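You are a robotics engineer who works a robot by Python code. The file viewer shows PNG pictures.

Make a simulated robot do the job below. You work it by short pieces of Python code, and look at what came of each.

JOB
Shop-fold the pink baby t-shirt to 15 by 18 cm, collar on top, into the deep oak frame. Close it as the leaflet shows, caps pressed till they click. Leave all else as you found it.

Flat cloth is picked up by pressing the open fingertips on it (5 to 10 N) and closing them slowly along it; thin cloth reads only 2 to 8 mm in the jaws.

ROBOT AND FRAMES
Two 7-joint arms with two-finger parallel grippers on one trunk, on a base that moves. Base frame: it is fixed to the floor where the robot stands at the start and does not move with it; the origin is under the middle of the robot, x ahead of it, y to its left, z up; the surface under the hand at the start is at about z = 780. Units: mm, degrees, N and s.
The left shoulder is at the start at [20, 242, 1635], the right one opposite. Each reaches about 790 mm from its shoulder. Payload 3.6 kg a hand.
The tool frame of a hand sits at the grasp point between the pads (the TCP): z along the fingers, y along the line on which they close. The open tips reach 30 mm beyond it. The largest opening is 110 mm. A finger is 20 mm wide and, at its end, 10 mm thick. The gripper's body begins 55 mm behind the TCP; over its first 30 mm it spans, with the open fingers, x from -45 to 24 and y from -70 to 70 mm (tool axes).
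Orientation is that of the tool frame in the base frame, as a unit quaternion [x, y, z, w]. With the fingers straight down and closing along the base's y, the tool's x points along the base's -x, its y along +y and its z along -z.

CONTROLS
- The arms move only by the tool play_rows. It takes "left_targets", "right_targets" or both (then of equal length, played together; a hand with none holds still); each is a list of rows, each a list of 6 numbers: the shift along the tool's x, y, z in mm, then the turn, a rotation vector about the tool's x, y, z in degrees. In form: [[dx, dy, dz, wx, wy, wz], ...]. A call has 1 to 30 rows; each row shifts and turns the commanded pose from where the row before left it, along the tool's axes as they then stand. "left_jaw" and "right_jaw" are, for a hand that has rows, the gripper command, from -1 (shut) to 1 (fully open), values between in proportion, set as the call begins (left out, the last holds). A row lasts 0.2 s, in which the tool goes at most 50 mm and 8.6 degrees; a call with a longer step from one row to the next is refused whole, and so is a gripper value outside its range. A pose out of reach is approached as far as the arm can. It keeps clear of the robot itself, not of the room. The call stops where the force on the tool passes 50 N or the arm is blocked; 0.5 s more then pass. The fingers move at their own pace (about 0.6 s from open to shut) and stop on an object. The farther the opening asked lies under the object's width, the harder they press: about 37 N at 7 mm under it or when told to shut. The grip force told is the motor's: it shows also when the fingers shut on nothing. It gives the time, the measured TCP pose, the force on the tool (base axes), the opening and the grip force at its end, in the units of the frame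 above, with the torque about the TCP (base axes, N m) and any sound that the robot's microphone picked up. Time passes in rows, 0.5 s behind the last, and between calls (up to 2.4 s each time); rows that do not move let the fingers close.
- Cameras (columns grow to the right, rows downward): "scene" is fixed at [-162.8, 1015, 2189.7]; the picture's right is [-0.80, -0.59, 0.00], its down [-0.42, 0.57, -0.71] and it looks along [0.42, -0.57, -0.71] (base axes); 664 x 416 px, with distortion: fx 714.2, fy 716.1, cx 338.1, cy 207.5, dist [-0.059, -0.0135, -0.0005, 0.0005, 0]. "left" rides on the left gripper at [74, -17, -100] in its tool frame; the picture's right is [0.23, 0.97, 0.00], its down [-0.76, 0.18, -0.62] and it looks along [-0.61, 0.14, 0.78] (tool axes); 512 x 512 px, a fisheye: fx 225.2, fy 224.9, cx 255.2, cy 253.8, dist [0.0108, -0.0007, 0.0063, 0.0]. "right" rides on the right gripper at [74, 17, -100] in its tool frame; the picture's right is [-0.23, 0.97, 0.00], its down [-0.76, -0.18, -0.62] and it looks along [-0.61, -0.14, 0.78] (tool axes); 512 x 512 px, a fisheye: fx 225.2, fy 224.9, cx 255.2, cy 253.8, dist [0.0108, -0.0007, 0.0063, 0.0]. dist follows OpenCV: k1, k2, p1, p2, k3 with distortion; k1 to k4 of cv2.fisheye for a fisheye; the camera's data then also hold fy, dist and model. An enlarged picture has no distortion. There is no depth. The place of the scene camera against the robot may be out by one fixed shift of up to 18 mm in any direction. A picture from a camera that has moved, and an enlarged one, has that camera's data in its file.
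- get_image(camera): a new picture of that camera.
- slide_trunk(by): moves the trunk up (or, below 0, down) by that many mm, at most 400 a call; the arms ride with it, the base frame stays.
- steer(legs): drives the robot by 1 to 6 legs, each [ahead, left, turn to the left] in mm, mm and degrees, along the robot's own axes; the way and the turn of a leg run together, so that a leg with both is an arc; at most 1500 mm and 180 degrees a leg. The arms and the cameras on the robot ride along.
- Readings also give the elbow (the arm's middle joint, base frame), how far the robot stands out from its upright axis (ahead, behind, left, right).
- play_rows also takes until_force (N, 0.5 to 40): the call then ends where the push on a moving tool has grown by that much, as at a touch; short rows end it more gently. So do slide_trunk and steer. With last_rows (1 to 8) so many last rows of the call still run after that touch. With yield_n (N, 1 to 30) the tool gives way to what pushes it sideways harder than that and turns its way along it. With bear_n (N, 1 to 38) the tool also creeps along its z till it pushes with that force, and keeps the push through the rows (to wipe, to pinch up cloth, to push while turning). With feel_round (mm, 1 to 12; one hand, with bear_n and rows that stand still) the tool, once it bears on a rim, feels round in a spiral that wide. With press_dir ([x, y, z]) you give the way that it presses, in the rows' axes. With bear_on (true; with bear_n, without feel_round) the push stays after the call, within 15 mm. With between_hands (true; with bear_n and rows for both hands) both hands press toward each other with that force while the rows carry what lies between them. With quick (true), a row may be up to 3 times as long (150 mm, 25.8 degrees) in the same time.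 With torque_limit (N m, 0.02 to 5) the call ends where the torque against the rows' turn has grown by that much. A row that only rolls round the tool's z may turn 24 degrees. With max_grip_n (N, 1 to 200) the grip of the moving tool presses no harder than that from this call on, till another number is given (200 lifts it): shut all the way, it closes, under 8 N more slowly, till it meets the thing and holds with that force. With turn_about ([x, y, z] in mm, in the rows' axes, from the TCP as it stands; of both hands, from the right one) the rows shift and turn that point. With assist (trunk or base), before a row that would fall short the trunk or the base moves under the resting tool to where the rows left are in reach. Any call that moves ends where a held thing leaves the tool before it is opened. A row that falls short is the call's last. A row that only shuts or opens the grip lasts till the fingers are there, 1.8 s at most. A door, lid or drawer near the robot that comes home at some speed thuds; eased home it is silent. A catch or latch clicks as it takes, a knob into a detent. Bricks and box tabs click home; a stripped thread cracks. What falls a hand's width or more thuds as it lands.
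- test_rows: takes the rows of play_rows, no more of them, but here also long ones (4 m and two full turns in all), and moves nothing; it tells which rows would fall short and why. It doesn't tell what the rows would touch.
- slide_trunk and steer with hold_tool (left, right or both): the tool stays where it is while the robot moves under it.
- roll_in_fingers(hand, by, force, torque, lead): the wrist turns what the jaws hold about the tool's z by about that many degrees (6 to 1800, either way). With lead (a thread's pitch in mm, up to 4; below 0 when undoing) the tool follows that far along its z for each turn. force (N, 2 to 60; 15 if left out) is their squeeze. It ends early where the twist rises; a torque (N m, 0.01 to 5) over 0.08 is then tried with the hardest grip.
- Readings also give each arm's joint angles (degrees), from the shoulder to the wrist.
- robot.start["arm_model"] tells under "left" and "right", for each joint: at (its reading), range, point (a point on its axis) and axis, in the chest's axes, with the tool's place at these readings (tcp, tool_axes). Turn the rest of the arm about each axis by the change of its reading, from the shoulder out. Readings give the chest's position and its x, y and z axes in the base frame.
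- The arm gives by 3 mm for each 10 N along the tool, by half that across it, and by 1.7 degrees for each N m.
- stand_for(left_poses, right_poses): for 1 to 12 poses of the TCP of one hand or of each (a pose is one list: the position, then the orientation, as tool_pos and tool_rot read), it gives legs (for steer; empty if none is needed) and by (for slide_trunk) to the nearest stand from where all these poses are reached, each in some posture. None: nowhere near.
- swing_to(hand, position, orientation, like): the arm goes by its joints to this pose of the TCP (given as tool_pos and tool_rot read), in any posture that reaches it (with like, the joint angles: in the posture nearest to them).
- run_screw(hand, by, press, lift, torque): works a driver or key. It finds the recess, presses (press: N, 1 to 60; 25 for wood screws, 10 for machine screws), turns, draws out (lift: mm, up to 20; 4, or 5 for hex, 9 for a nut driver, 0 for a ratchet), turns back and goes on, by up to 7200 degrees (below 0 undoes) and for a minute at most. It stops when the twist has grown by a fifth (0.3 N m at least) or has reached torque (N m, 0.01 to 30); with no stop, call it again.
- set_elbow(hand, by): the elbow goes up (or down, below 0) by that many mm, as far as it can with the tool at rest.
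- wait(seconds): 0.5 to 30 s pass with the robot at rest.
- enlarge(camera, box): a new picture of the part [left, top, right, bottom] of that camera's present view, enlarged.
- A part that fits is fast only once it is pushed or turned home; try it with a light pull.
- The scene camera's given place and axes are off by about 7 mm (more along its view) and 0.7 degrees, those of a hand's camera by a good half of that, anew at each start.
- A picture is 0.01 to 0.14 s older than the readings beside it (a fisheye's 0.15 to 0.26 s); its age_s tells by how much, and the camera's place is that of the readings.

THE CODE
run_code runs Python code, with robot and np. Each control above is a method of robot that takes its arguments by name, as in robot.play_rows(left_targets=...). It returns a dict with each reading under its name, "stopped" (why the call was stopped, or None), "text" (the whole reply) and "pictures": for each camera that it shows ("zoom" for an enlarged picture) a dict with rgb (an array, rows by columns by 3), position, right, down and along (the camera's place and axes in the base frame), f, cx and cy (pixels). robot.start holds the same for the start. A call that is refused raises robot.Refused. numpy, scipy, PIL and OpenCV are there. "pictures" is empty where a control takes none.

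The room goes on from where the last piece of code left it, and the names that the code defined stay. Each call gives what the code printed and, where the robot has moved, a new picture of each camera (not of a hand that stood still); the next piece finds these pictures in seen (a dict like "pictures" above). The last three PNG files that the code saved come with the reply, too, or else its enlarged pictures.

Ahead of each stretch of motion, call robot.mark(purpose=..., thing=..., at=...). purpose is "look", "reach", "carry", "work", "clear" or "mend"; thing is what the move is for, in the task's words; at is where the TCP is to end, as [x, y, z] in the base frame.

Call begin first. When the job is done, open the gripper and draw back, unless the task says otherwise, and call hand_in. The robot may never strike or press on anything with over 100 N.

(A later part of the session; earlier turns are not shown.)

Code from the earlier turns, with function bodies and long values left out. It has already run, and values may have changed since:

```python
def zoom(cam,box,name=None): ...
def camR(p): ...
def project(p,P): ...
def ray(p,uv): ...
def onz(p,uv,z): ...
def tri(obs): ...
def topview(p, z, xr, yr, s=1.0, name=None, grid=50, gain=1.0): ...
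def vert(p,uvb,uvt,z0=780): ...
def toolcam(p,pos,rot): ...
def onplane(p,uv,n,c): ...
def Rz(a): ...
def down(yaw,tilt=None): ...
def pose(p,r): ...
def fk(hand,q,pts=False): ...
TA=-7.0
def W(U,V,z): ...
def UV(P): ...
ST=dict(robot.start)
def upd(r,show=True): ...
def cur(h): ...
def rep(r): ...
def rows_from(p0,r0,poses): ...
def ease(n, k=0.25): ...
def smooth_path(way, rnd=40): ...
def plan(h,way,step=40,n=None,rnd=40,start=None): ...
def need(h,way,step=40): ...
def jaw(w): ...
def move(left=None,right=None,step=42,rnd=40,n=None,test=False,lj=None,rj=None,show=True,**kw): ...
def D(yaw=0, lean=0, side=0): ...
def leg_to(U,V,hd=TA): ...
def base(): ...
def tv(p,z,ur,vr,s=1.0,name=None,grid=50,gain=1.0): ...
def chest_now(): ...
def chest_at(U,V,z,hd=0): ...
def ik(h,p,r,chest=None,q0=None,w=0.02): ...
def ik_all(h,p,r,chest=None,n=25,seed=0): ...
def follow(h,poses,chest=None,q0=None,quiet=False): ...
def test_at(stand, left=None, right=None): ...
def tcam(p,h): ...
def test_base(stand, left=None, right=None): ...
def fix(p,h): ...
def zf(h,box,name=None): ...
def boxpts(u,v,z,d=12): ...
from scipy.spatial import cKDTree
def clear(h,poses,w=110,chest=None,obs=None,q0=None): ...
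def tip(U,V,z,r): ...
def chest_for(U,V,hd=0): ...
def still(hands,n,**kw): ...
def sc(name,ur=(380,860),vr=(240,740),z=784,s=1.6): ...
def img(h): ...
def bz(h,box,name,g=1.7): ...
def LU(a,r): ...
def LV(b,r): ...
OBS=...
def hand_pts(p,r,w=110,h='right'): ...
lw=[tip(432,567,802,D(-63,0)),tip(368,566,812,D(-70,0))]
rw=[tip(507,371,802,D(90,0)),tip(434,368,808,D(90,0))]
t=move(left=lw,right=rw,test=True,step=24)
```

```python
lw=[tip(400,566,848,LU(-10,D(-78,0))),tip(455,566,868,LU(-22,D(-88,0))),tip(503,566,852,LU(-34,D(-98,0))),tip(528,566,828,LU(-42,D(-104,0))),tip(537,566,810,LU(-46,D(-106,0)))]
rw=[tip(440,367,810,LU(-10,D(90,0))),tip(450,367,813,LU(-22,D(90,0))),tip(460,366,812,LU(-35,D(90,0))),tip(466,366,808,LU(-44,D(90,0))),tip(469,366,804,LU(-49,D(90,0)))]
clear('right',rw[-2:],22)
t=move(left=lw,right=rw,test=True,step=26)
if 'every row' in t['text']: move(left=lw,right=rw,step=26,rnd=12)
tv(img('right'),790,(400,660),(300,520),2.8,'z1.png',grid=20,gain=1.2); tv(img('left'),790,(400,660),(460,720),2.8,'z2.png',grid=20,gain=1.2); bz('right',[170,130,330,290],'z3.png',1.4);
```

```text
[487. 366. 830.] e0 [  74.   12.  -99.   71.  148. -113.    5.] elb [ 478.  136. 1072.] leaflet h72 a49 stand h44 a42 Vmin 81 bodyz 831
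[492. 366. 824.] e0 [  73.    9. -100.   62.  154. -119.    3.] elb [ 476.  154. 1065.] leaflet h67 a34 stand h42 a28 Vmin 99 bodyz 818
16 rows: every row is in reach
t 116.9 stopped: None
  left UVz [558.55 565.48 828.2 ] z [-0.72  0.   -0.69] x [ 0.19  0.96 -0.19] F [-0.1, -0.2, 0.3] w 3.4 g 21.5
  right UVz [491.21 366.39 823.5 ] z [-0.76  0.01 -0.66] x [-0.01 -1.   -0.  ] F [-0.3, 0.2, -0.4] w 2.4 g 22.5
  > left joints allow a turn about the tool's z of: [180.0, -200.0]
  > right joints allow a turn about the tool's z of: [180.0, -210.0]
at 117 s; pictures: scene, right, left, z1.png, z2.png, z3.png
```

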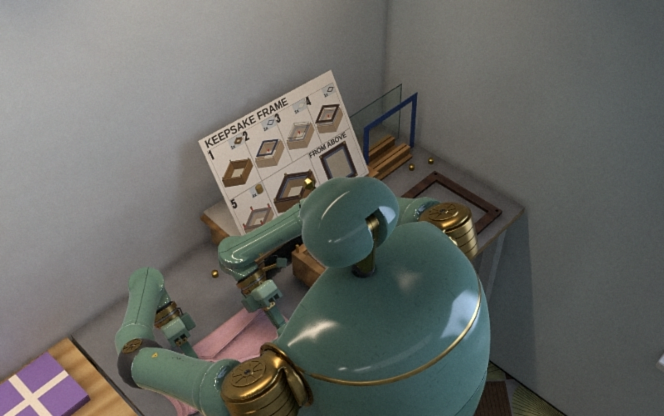

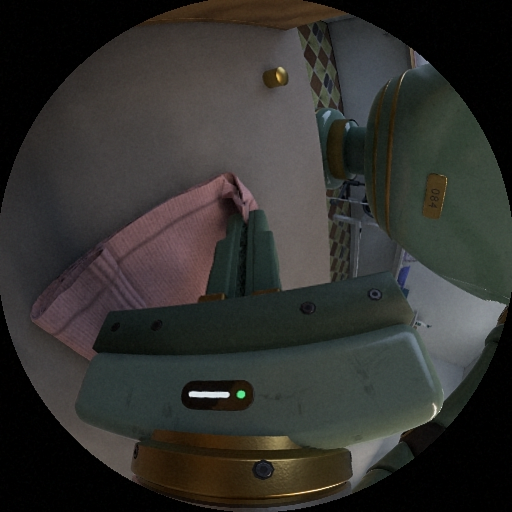

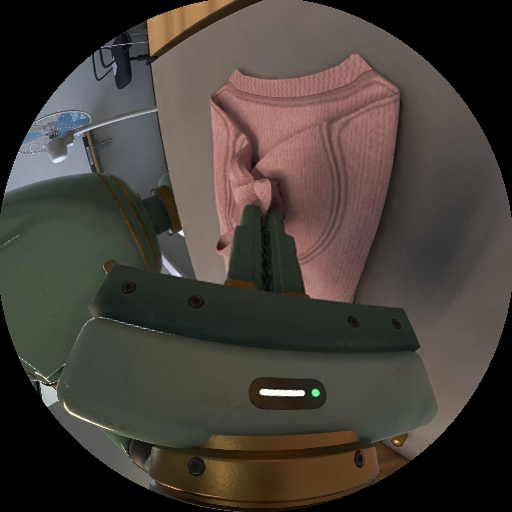

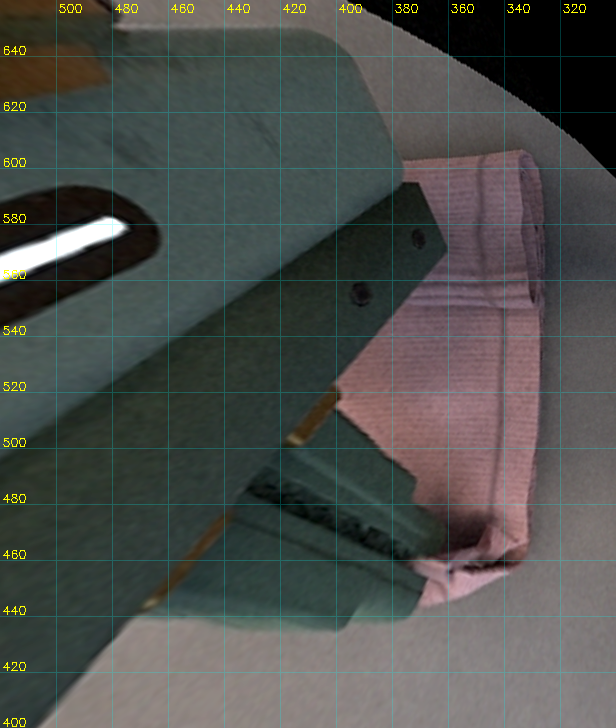

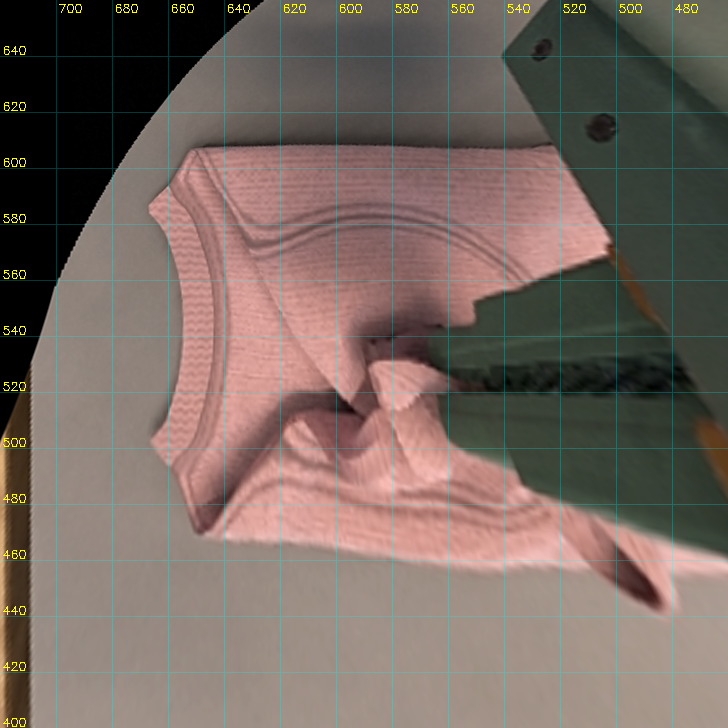

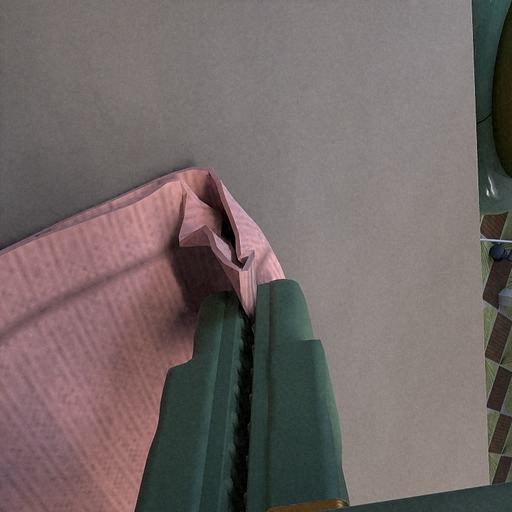

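```python
lw=[tip(541,566,811,LU(-47,D(-68,0)))]
rw=[tip(475,366,802,LU(-50,D(90,0)))]
t=move(left=lw,right=rw,test=True,step=30)
if 'every row' in t['text']:
    move(left=lw,right=rw,step=30)
    still(['right'],2,right_jaw=jaw(18))
tv(img('left'),790,(400,660),(440,720),2.8,'z1.png',grid=20,gain=1.2); bz('right',[170,130,330,290],'z2.png',1.4); sc('z3.png',z=788);
```

```text
9 rows: every row is in reach
t 119.3 stopped: None
  left UVz [563.7  567.02 831.8 ] z [-0.73 -0.01 -0.68] x [-0.25  0.93  0.27] F [0.0, -0.1, 0.2] w 3.4 g 21.2
  right UVz [498.07 366.33 820.9 ] z [-0.77  0.   -0.64] x [-0.   -1.   -0.01] F [-0.3, -0.2, -0.4] w 2.4 g 22.2
  > left joints allow a turn about the tool's z of: [210.0, -160.0]
  > right joints allow a turn about the tool's z of: [180.0, -210.0]
t 120.1 stopped: None
  left UVz [563.7  567.02 831.8 ] z [-0.73 -0.01 -0.68] x [-0.25  0.93  0.27] F [0.2, 0.0, 0.4] w 3.4 g 21.4
  right UVz [498.53 365.88 820.9 ] z [-0.77  0.   -0.64] x [-0.   -1.   -0.01] F [-0.5, -0.3, -0.6] w 17.5 g 0.1
  > right joints allow a turn about the tool's z of: [180.0, -210.0]
at 120 s; pictures: scene, right, left, z1.png, z2.png, z3.png
```

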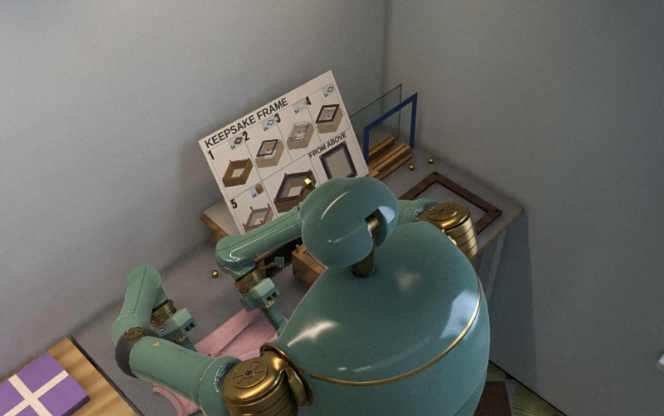

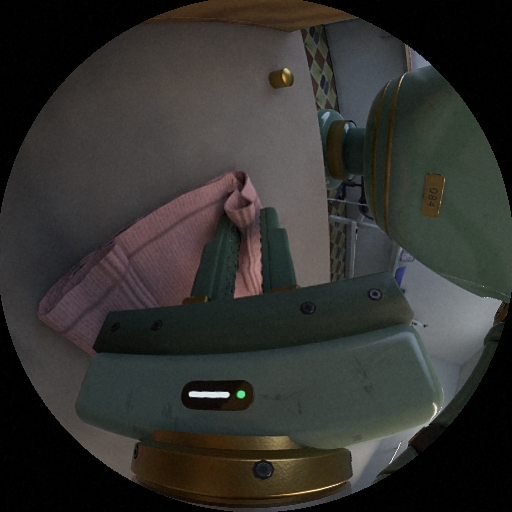

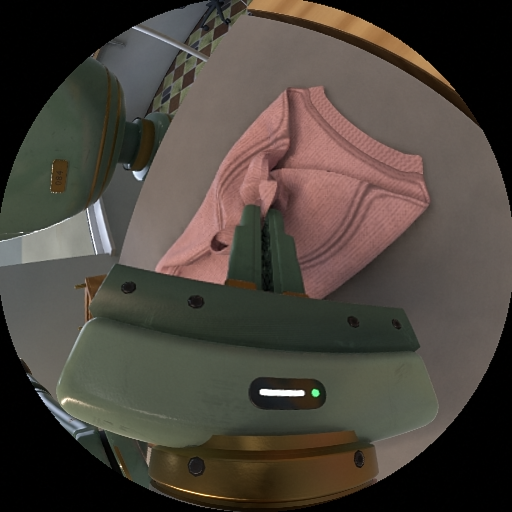

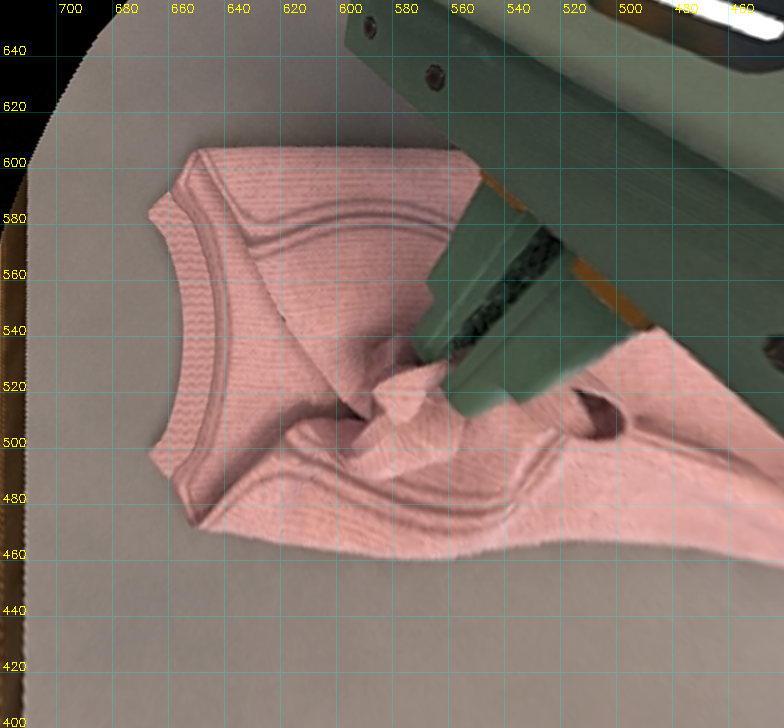

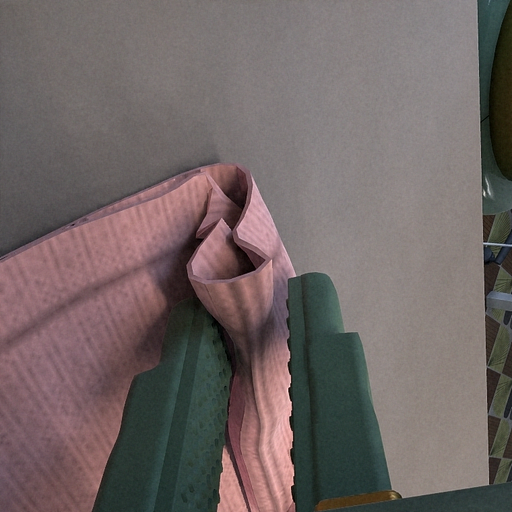

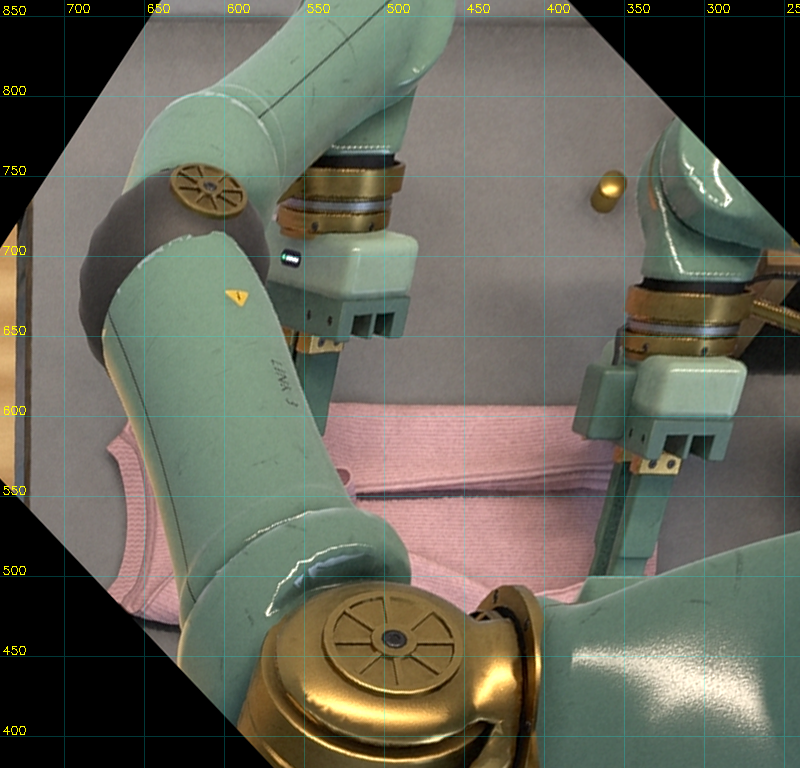

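```python
robot.mark(purpose="clear",thing="pink baby t-shirt (near flap)",at=list(W(535,390,890)))
move(right=[tip(505,366,801,LU(-50,D(90,0)))],left=[tip(541,566,813,LU(-47,D(-68,0)))],step=14,lj=20,show=False)
lw=[tip(566,566,832,LU(-42,D(-68,0))),tip(570,580,875,LU(-12,D(-80,0)))]
rw=[tip(522,366,818,LU(-44,D(90,0))),tip(535,385,870,LU(-5,D(90,0)))]
move(left=lw,right=rw,step=36,rnd=12)
tv(img('right'),790,(400,660),(300,560),2.8,'z1.png',grid=20,gain=1.2); tv(img('left'),790,(400,660),(440,720),2.8,'z2.png',grid=20,gain=1.2); sc('z3.png',z=788);
```

```text
t 124.0 stopped: None
  left UVz [576.08 580.23 905.  ] z [-0.21 -0.   -0.98] x [-0.17  0.99  0.03] F [0.2, 0.3, 0.4] w 20.4 g 0.0
  right UVz [538.66 385.32 899.6 ] z [-0.09 -0.01 -1.  ] x [ 0.   -1.    0.01] F [-0.1, -0.1, -0.4] w 17.5 g 0.0
  > left joints allow a turn about the tool's z of: [210.0, -190.0]
  > right joints allow a turn about the tool's z of: [180.0, -220.0]
at 124 s; pictures: scene, right, left, z1.png, z2.png, z3.png
```

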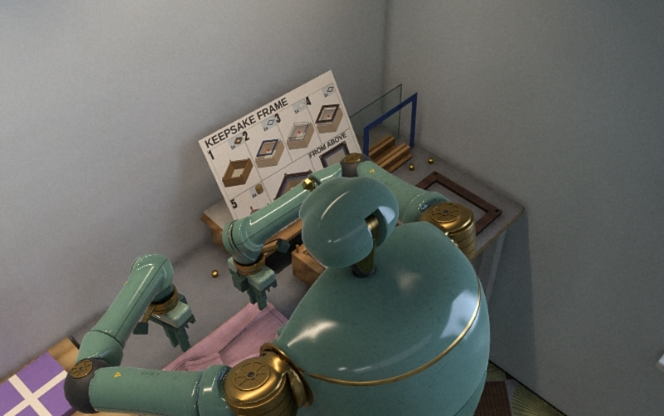

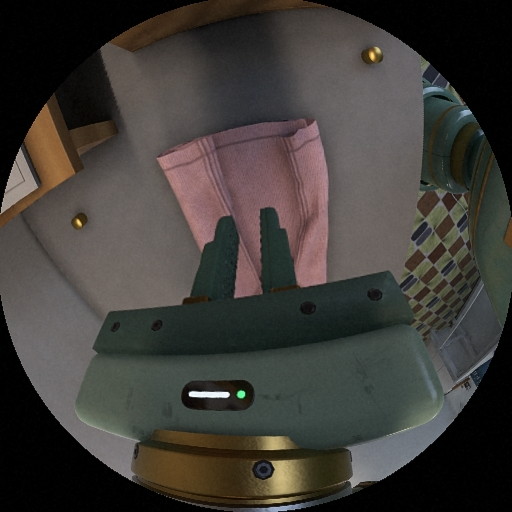

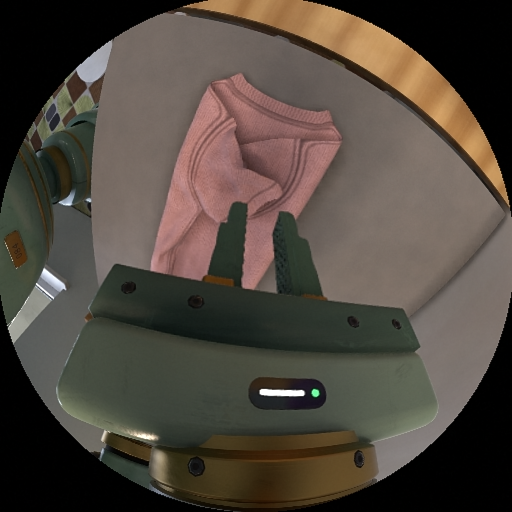

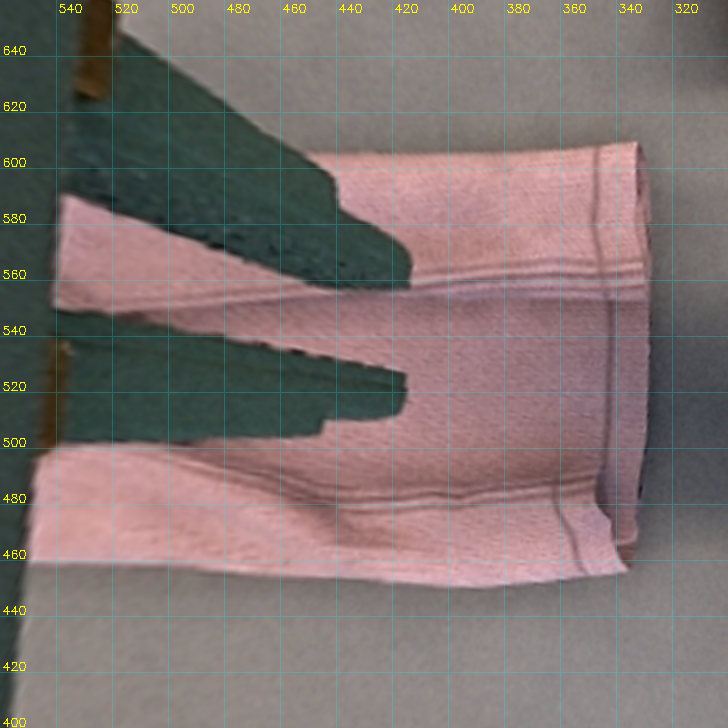

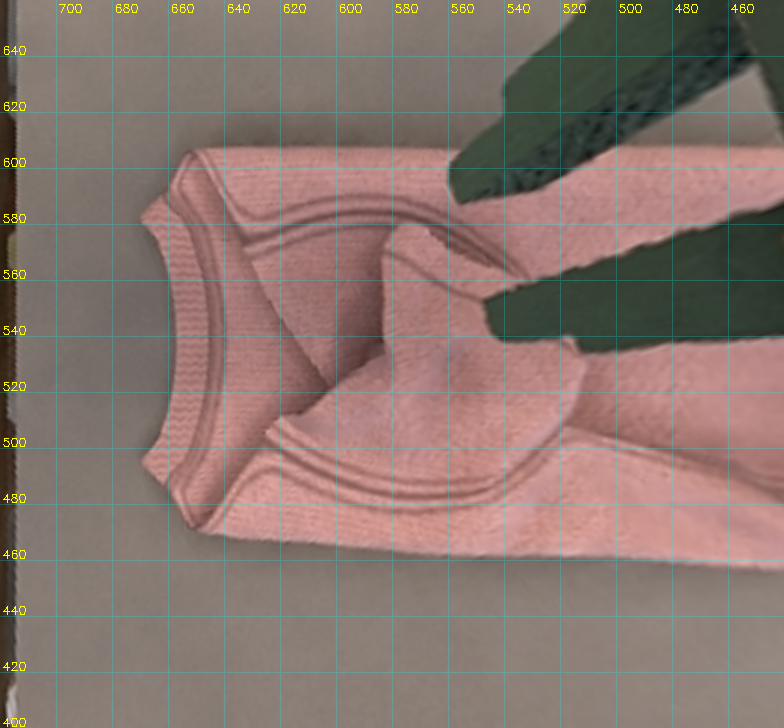

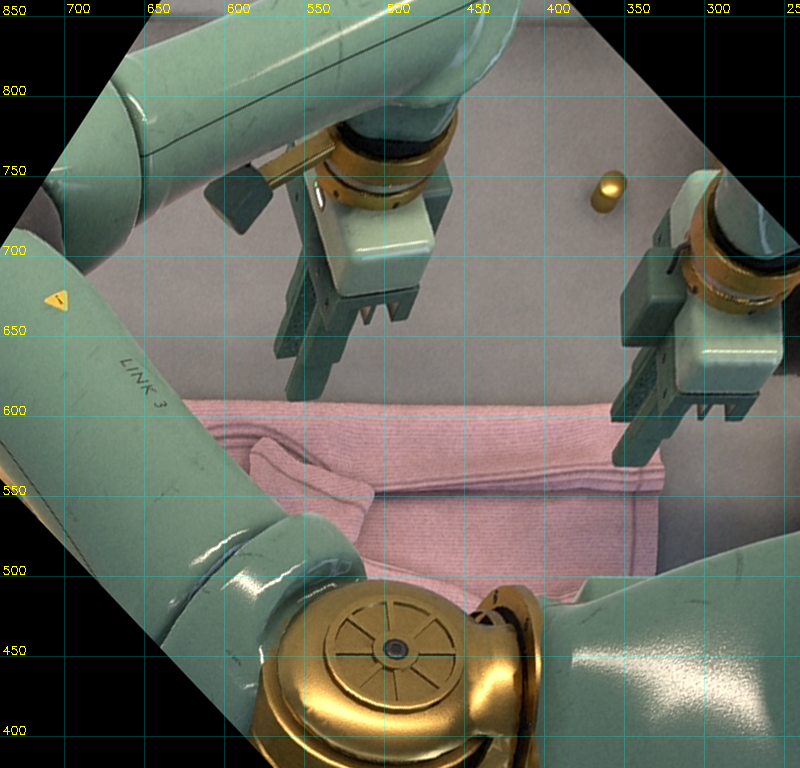

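```python
def hh_dist(lw,rw,wl=30,wr=30,n=14):
    fl,_=smooth_path([cur('left')]+lw); fr,_=smooth_path([cur('right')]+rw); out=[]
    def allp(p,r,w,h):
        a=np.linspace(0,2*np.pi,12,endpoint=False)
        cyl=np.vstack([np.c_[48*np.cos(a),48*np.sin(a),np.full(12,z)] for z in np.arange(-230,-105,15)])
        return np.vstack([hand_pts(p,r,w,h),UV(r.apply(cyl)+p)])
    for a in np.linspace(0,1,n):
        out.append(round(cKDTree(allp(*fl(a),wl,'left')).query(allp(*fr(a),wr,'right'))[0].min()))
    return out
qL=D(-180,0); qR=D(0,15)
lw=[tip(590,470,865,D(-135,0)),tip(590,352,825,qL)]; rw=[tip(485,365,850,D(35,10)),tip(474,352,825,qR)]
arc=[(351,783),(385,848),(440,888),(490,895),(540,873),(586,818)]
lw2=[tip(590,v,z,qL) for v,z in arc]; rw2=[tip(476,v,z,qR) for v,z in arc]
print(hh_dist(lw,rw))
x,y,h=ST['robot x, y, heading']; b=UV([x,y,0]); print(b)
print(test_base((b[0],b[1],h-TA),lw+lw2,rw+rw2))
T={k:cKDTree(v) for k,v in OBS.items()}
print({k:t.query(hand_pts(*lw2[0],30,'left'))[0].min() for k,t in T.items()})
```

```text
[91, 85, 79, 72, 67, 62, 58, 55, 51, 44, 40, 37, 37, 40]
[122.81 415.26   0.  ]
every row is in reach
{'leaflet': np.float64(42.15533840115959), 'stand': np.float64(17.241459071089416)}
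at 124 s; pictures: scene
```

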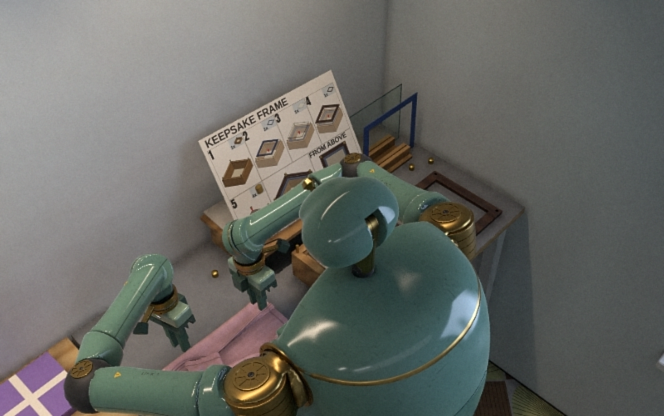

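```python
robot.mark(purpose="reach",thing="pink baby t-shirt (hem corners)",at=list(W(590,351,813)))
move(left=lw,right=rw,step=44,rnd=25,lj=30,rj=30)
tv(zf('right',[130,110,370,320]),788,(430,560),(290,420),4,'z1.png',grid=10,gain=1.3); tv(zf('left',[150,110,390,320]),788,(520,650),(290,420),4,'z2.png',grid=10,gain=1.3);
```

```text
t 127.9 stopped: None
  left UVz [589.9  352.01 853.9 ] z [-0.  0. -1.] x [ 1. -0. -0.] F [0.4, 0.3, -0.2] w 30.2 g 0.0
  right UVz [465.99 351.91 853.  ] z [ 0.26  0.   -0.97] x [-0.97  0.01 -0.26] F [-0.3, 0.1, -0.2] w 29.5 g 0.0
  > left joints allow a turn about the tool's z of: [90.0, -250.0]
  > right joints allow a turn about the tool's z of: [30.0, -320.0]
at 128 s; pictures: scene, right, left, z1.png, z2.png
```

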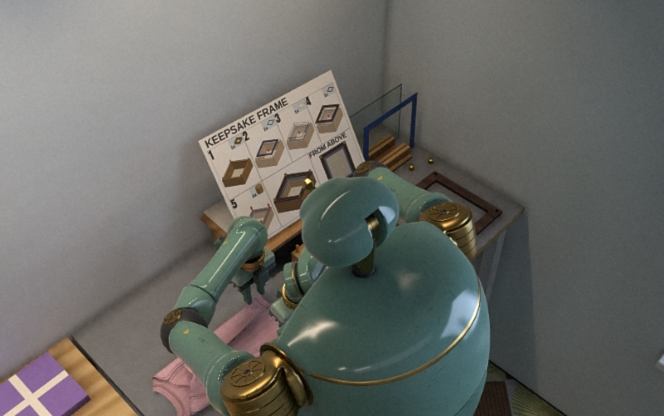

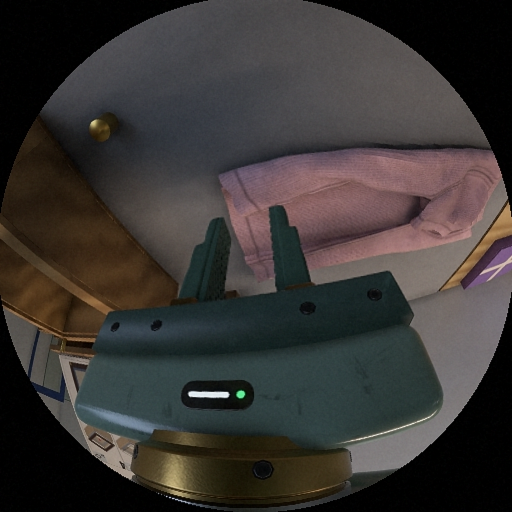

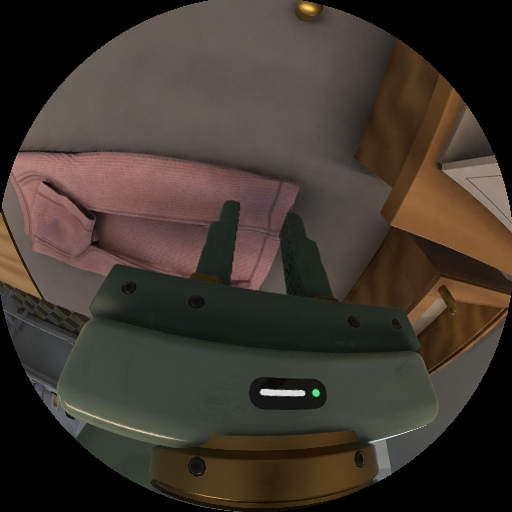

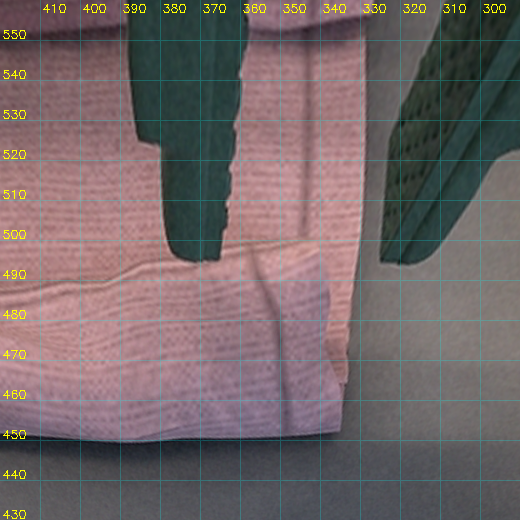

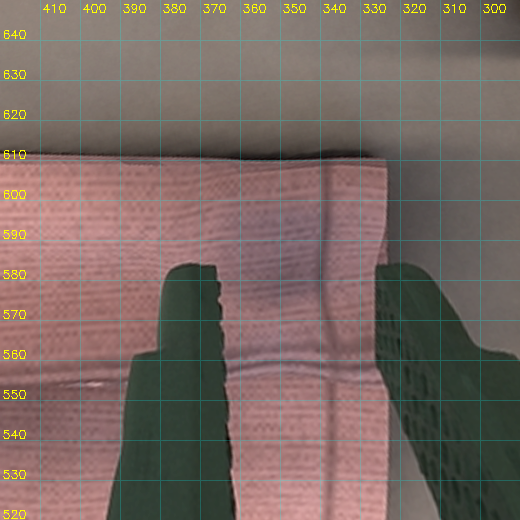

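```python
move(left=[tip(591,343,796,qL)],right=[tip(476,352,799,qR)],step=20,show=False)
still(['left','right'],6,bear_n=7)
still(['left','right'],5,bear_n=7,left_jaw=-1,right_jaw=-1,max_grip_n=25)
bz('left',[190,150,340,290],'z1.png',1.3); bz('right',[170,150,320,290],'z2.png',1.3); sc('z3.png',z=788);
```

```text
t 130.4 stopped: None
  left UVz [591.34 342.72 814.8 ] z [ 0.  0. -1.] x [1. 0. 0.] F [-0.6, 1.5, 6.7] w 30.2 g 0.2
  right UVz [471.3  352.16 816.7 ] z [ 0.26  0.   -0.97] x [-0.97 -0.   -0.26] F [-0.4, 0.2, 1.0] w 29.5 g 0.0
  > left joints allow a turn about the tool's z of: [90.0, -250.0]
  > right joints allow a turn about the tool's z of: [40.0, -330.0]
t 132.6 stopped: None
  left UVz [591.22 342.91 814.2 ] z [ 0.01 -0.   -1.  ] x [1.   0.   0.01] F [-0.6, 1.9, 8.9] w 2.4 g 22.6
  right UVz [471.58 353.1  815.8 ] z [ 0.26  0.01 -0.97] x [-0.97 -0.01 -0.26] F [0.8, 0.7, 7.0] w 3.1 g 23.8
  > left joints allow a turn about the tool's z of: [90.0, -250.0]
  > right joints allow a turn about the tool's z of: [40.0, -320.0]
at 133 s; pictures: scene, right, left, z1.png, z2.png, z3.png
```

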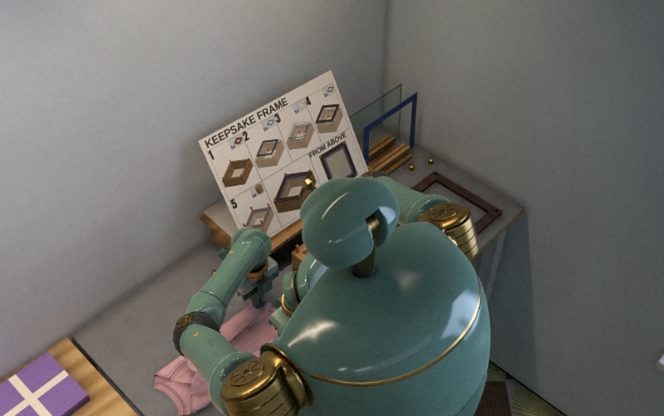

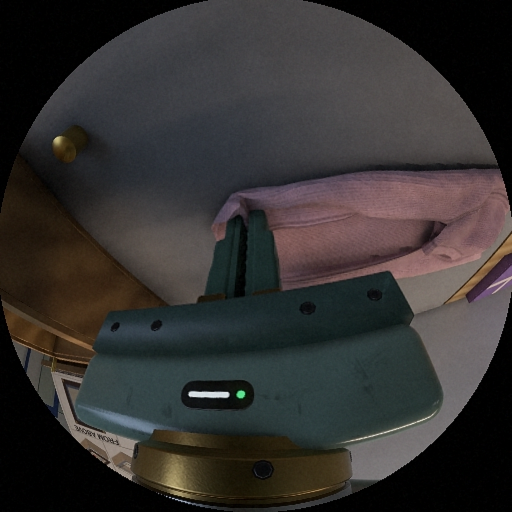

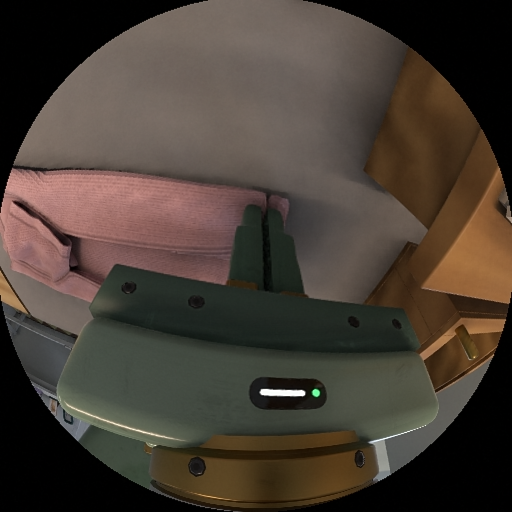

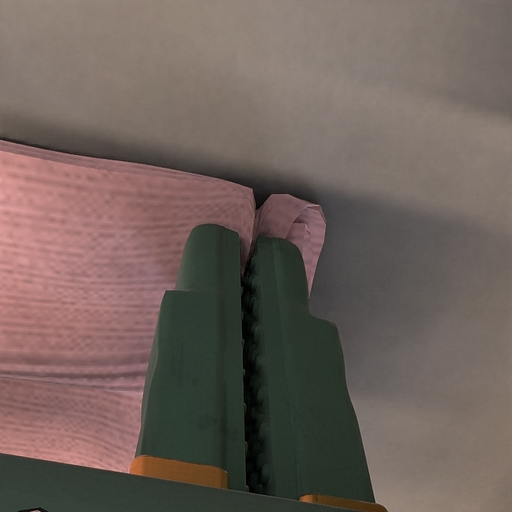

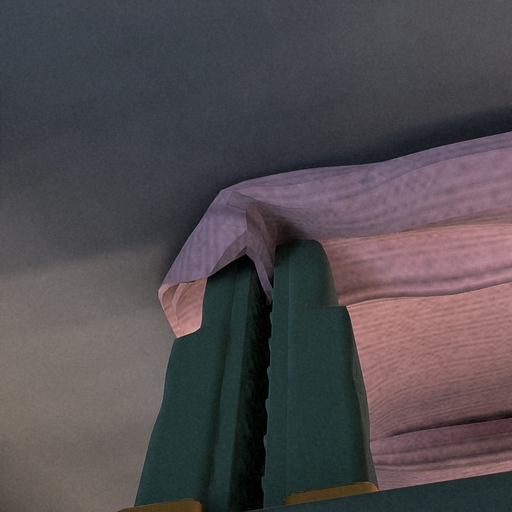

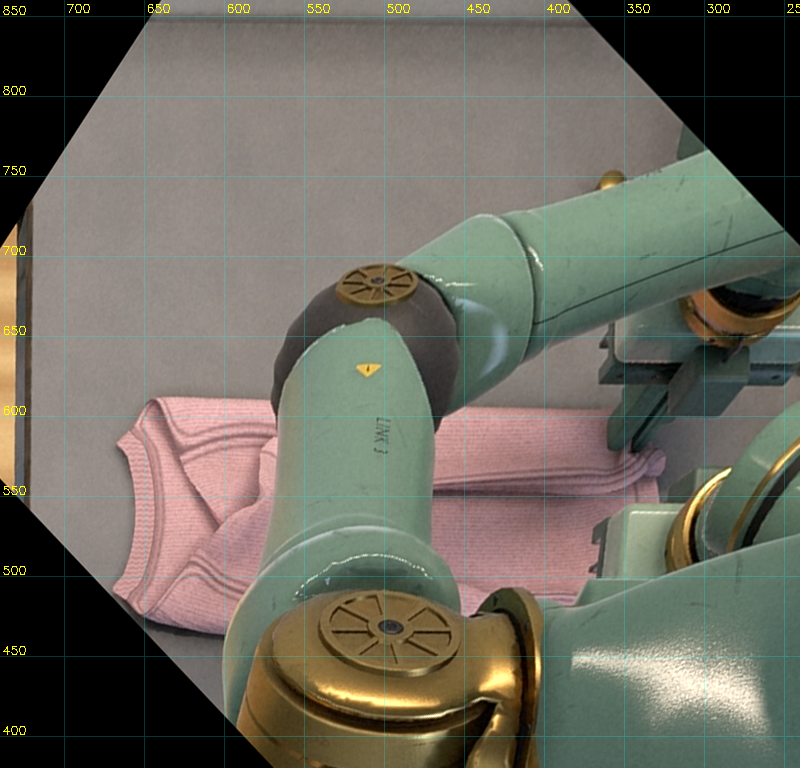

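```python
robot.mark(purpose="work",thing="pink baby t-shirt: fold the hem up to the shoulders",at=list(W(591,610,845)))
arcL=[(350,805,0),(385,855,0),(440,898,5),(495,908,10),(555,885,18),(595,848,25),(608,820,28)]
arcR=[(359,805,0),(391,853,0),(442,894,0),(494,903,3),(550,882,6),(588,846,8),(600,819,10)]
lw=[tip(591,v,z,LV(a,qL)) for v,z,a in arcL]; rw=[tip(479,v,z,LV(a,qR)) for v,z,a in arcR]
print(hh_dist(lw,rw,4,4))
t=move(left=lw,right=rw,test=True,step=30)
if 'every row' in t['text']: move(left=lw,right=rw,step=30,rnd=15)
tv(img('right'),795,(420,660),(450,720),2.8,'z1.png',grid=20,gain=1.2); tv(img('left'),795,(420,660),(450,720),2.8,'z2.png',grid=20,gain=1.2); sc('z3.png',z=790);
```

```text
[35, 36, 36, 37, 36, 36, 36, 36, 36, 36, 36, 36, 36, 36]
16 rows: right hand would fall short: row 14, 15, 16 (row 14: joint 2 at its end (1 is at the shoulder); short by 14.0 mm and 1.0 degrees; no clear posture reaches the last pose from here; it does with the base 0.0 mm ahead and 100.0 to the left and the trunk moved by 150.0; it does with the tool turned by [18.0, -22.0, 9.0] degrees about the base axes; with assist the robot looks for a place from which the rows are in reach)
at 133 s; pictures: scene, z1.png, z2.png, z3.png
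```

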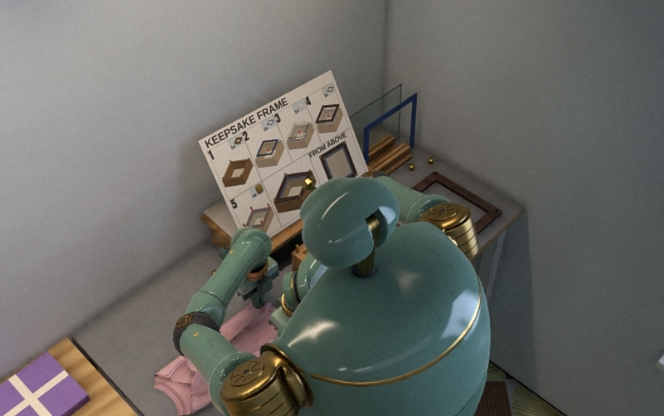

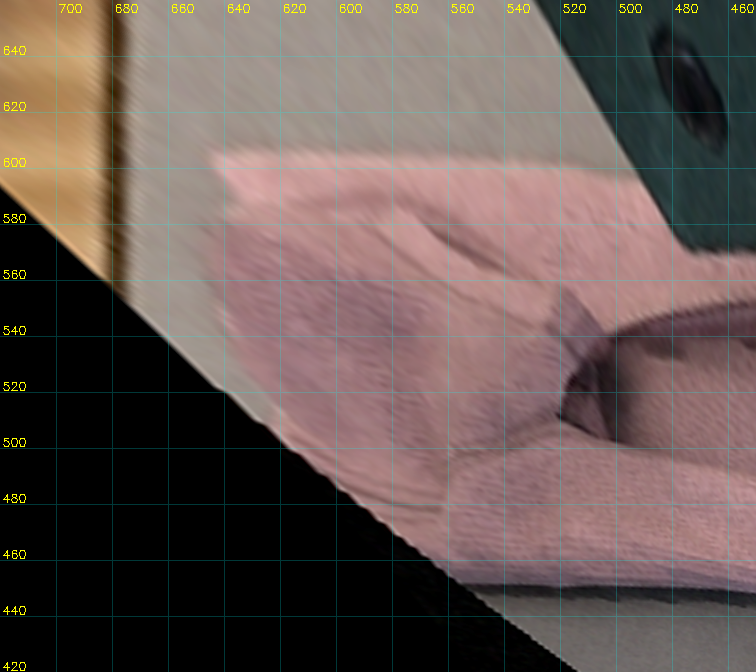

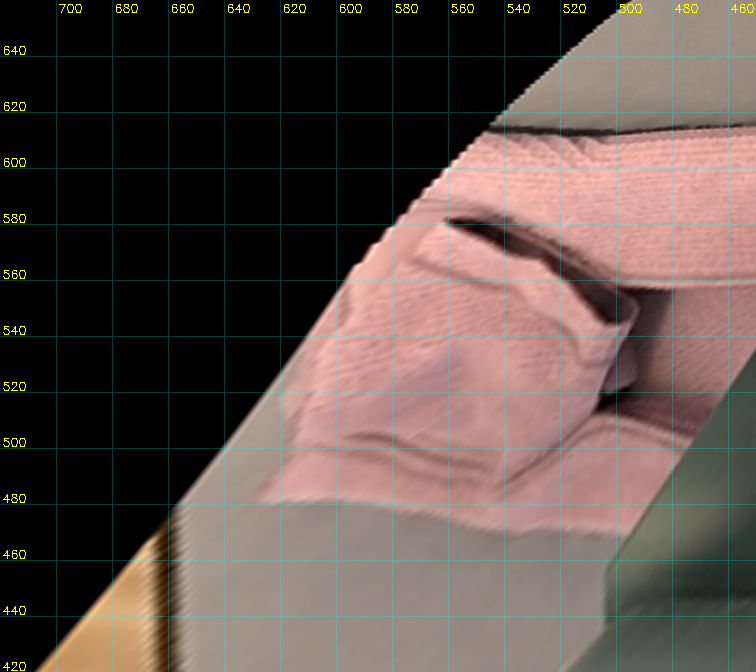

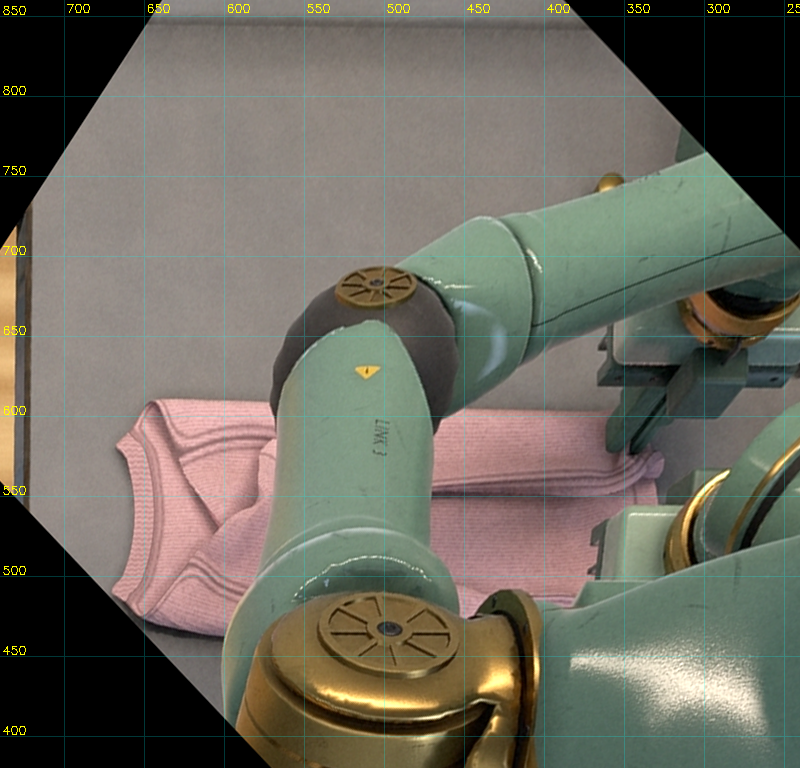

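```python
for endl in (0,-4,-8):
    rw=[tip(479,v,z,LV(endl*i/6,qR)) for i,(v,z,a) in enumerate(arcR)]
    t=move(left=lw,right=rw,test=True,step=30)
    if 'every row' in t['text']: break
if 'every row' in t['text']:
    move(left=lw,right=rw,step=30,rnd=15)
    tv(img('right'),795,(420,660),(450,720),2.8,'z1.png',grid=20,gain=1.2); tv(img('left'),795,(420,660),(450,720),2.8,'z2.png',grid=20,gain=1.2); sc('z3.png',z=790);
```

```text
16 rows: every row is in reach
t 136.2 stopped: None
  left UVz [591.16 622.38 843.6 ] z [-0.   -0.47 -0.89] x [ 1.  0. -0.] F [0.2, -0.1, -0.2] w 2.4 g 22.9
  right UVz [473.34 599.76 842.8 ] z [ 0.25 -0.01 -0.97] x [-0.97  0.   -0.25] F [-0.2, 0.2, -0.2] w 2.9 g 22.9
  > left joints allow a turn about the tool's z of: [50.0, -300.0]
  > right joints allow a turn about the tool's z of: [40.0, -300.0]
at 136 s; pictures: scene, right, left, z1.png, z2.png, z3.png
```

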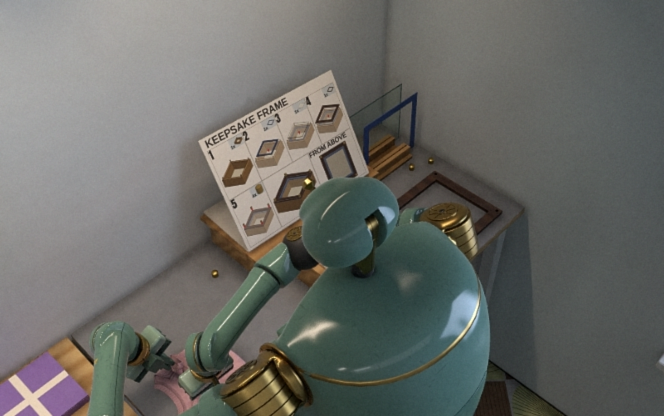

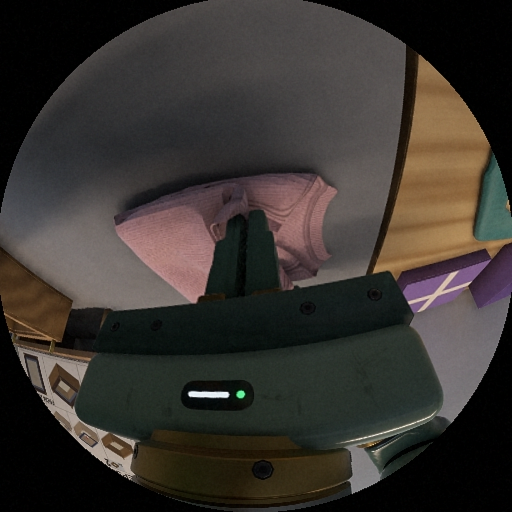

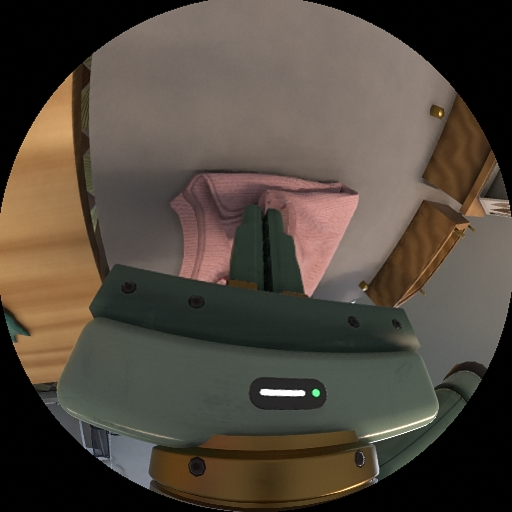

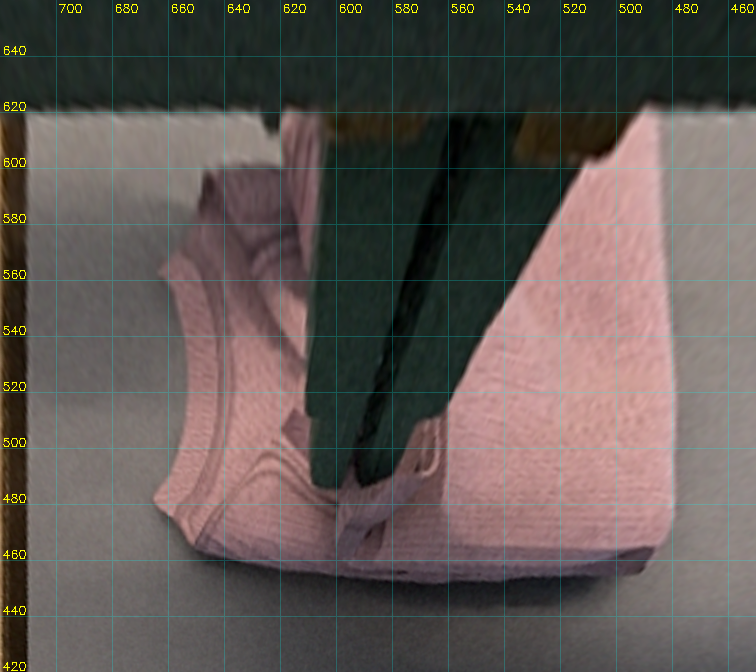

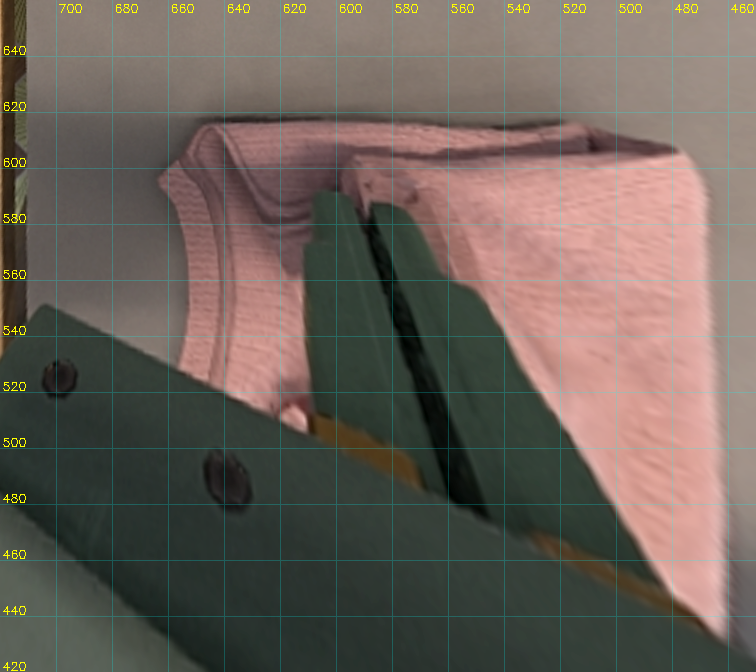

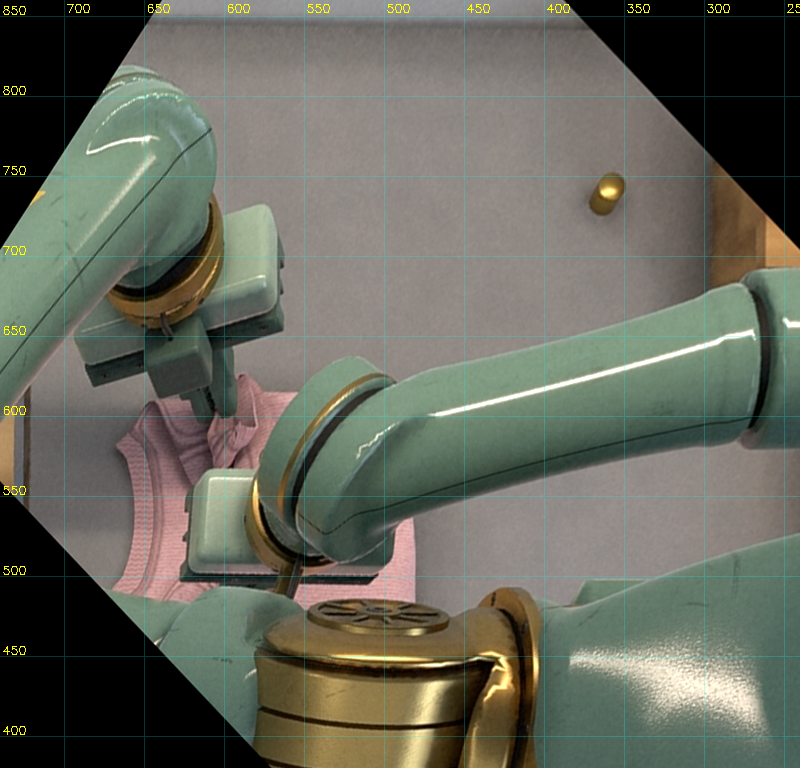

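```python
robot.mark(purpose="reach",thing="folded t-shirt (corners of the fold)",at=list(W(590,503,860)))
still(['left','right'],2,left_jaw=jaw(24),right_jaw=jaw(24))
qL=D(-180,8); qR=D(0,8)
lw=[tip(591,620,845,LV(24,D(-180,2))),tip(591,560,862,LV(8,qL)),tip(590,500,845,qL)]
rw=[tip(479,603,845,D(0,14)),tip(477,555,862,D(0,11)),tip(476,500,845,qR)]
print(hh_dist(lw,rw,34,34))
t=move(left=lw,right=rw,test=True,step=34)
if 'every row' in t['text']: move(left=lw,right=rw,step=34,rnd=15,lj=34,rj=34)
pR=img('right'); pL=img('left')
tv(pR,800,(420,660),(450,720),2.8,'z1.png',grid=20,gain=1.2); tv(pL,800,(420,660),(450,720),2.8,'z2.png',grid=20,gain=1.2); sc('z3.png',z=790);
```

```text
t 136.9 stopped: None
  left UVz [591.29 622.1  843.6 ] z [-0.   -0.47 -0.89] x [ 1.  0. -0.] F [0.3, -0.1, -0.1] w 24.2 g 0.1
  right UVz [473.57 599.48 842.9 ] z [ 0.25 -0.01 -0.97] x [-0.97  0.   -0.25] F [-0.1, -0.1, -0.2] w 24.0 g 0.0
  > left joints allow a turn about the tool's z of: [50.0, -300.0]
  > right joints allow a turn about the tool's z of: [40.0, -300.0]
[34, 35, 37, 38, 39, 40, 41, 42, 42, 42, 42, 41, 40, 39]
8 rows: every row is in reach
t 139.1 stopped: None
  left UVz [593.47 500.15 875.8 ] z [-0.14 -0.   -0.99] x [ 0.99 -0.   -0.14] F [0.2, 0.1, 0.1] w 34.3 g 0.0
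  right UVz [471.1  499.84 873.9 ] z [ 0.15  0.   -0.99] x [-0.99  0.   -0.15] F [-0.1, 0.3, -0.4] w 34.1 g 0.0
  > left joints allow a turn about the tool's z of: [100.0, -280.0]
  > right joints allow a turn about the tool's z of: [30.0, -310.0]
at 139 s; pictures: scene, right, left, z1.png, z2.png, z3.png
```

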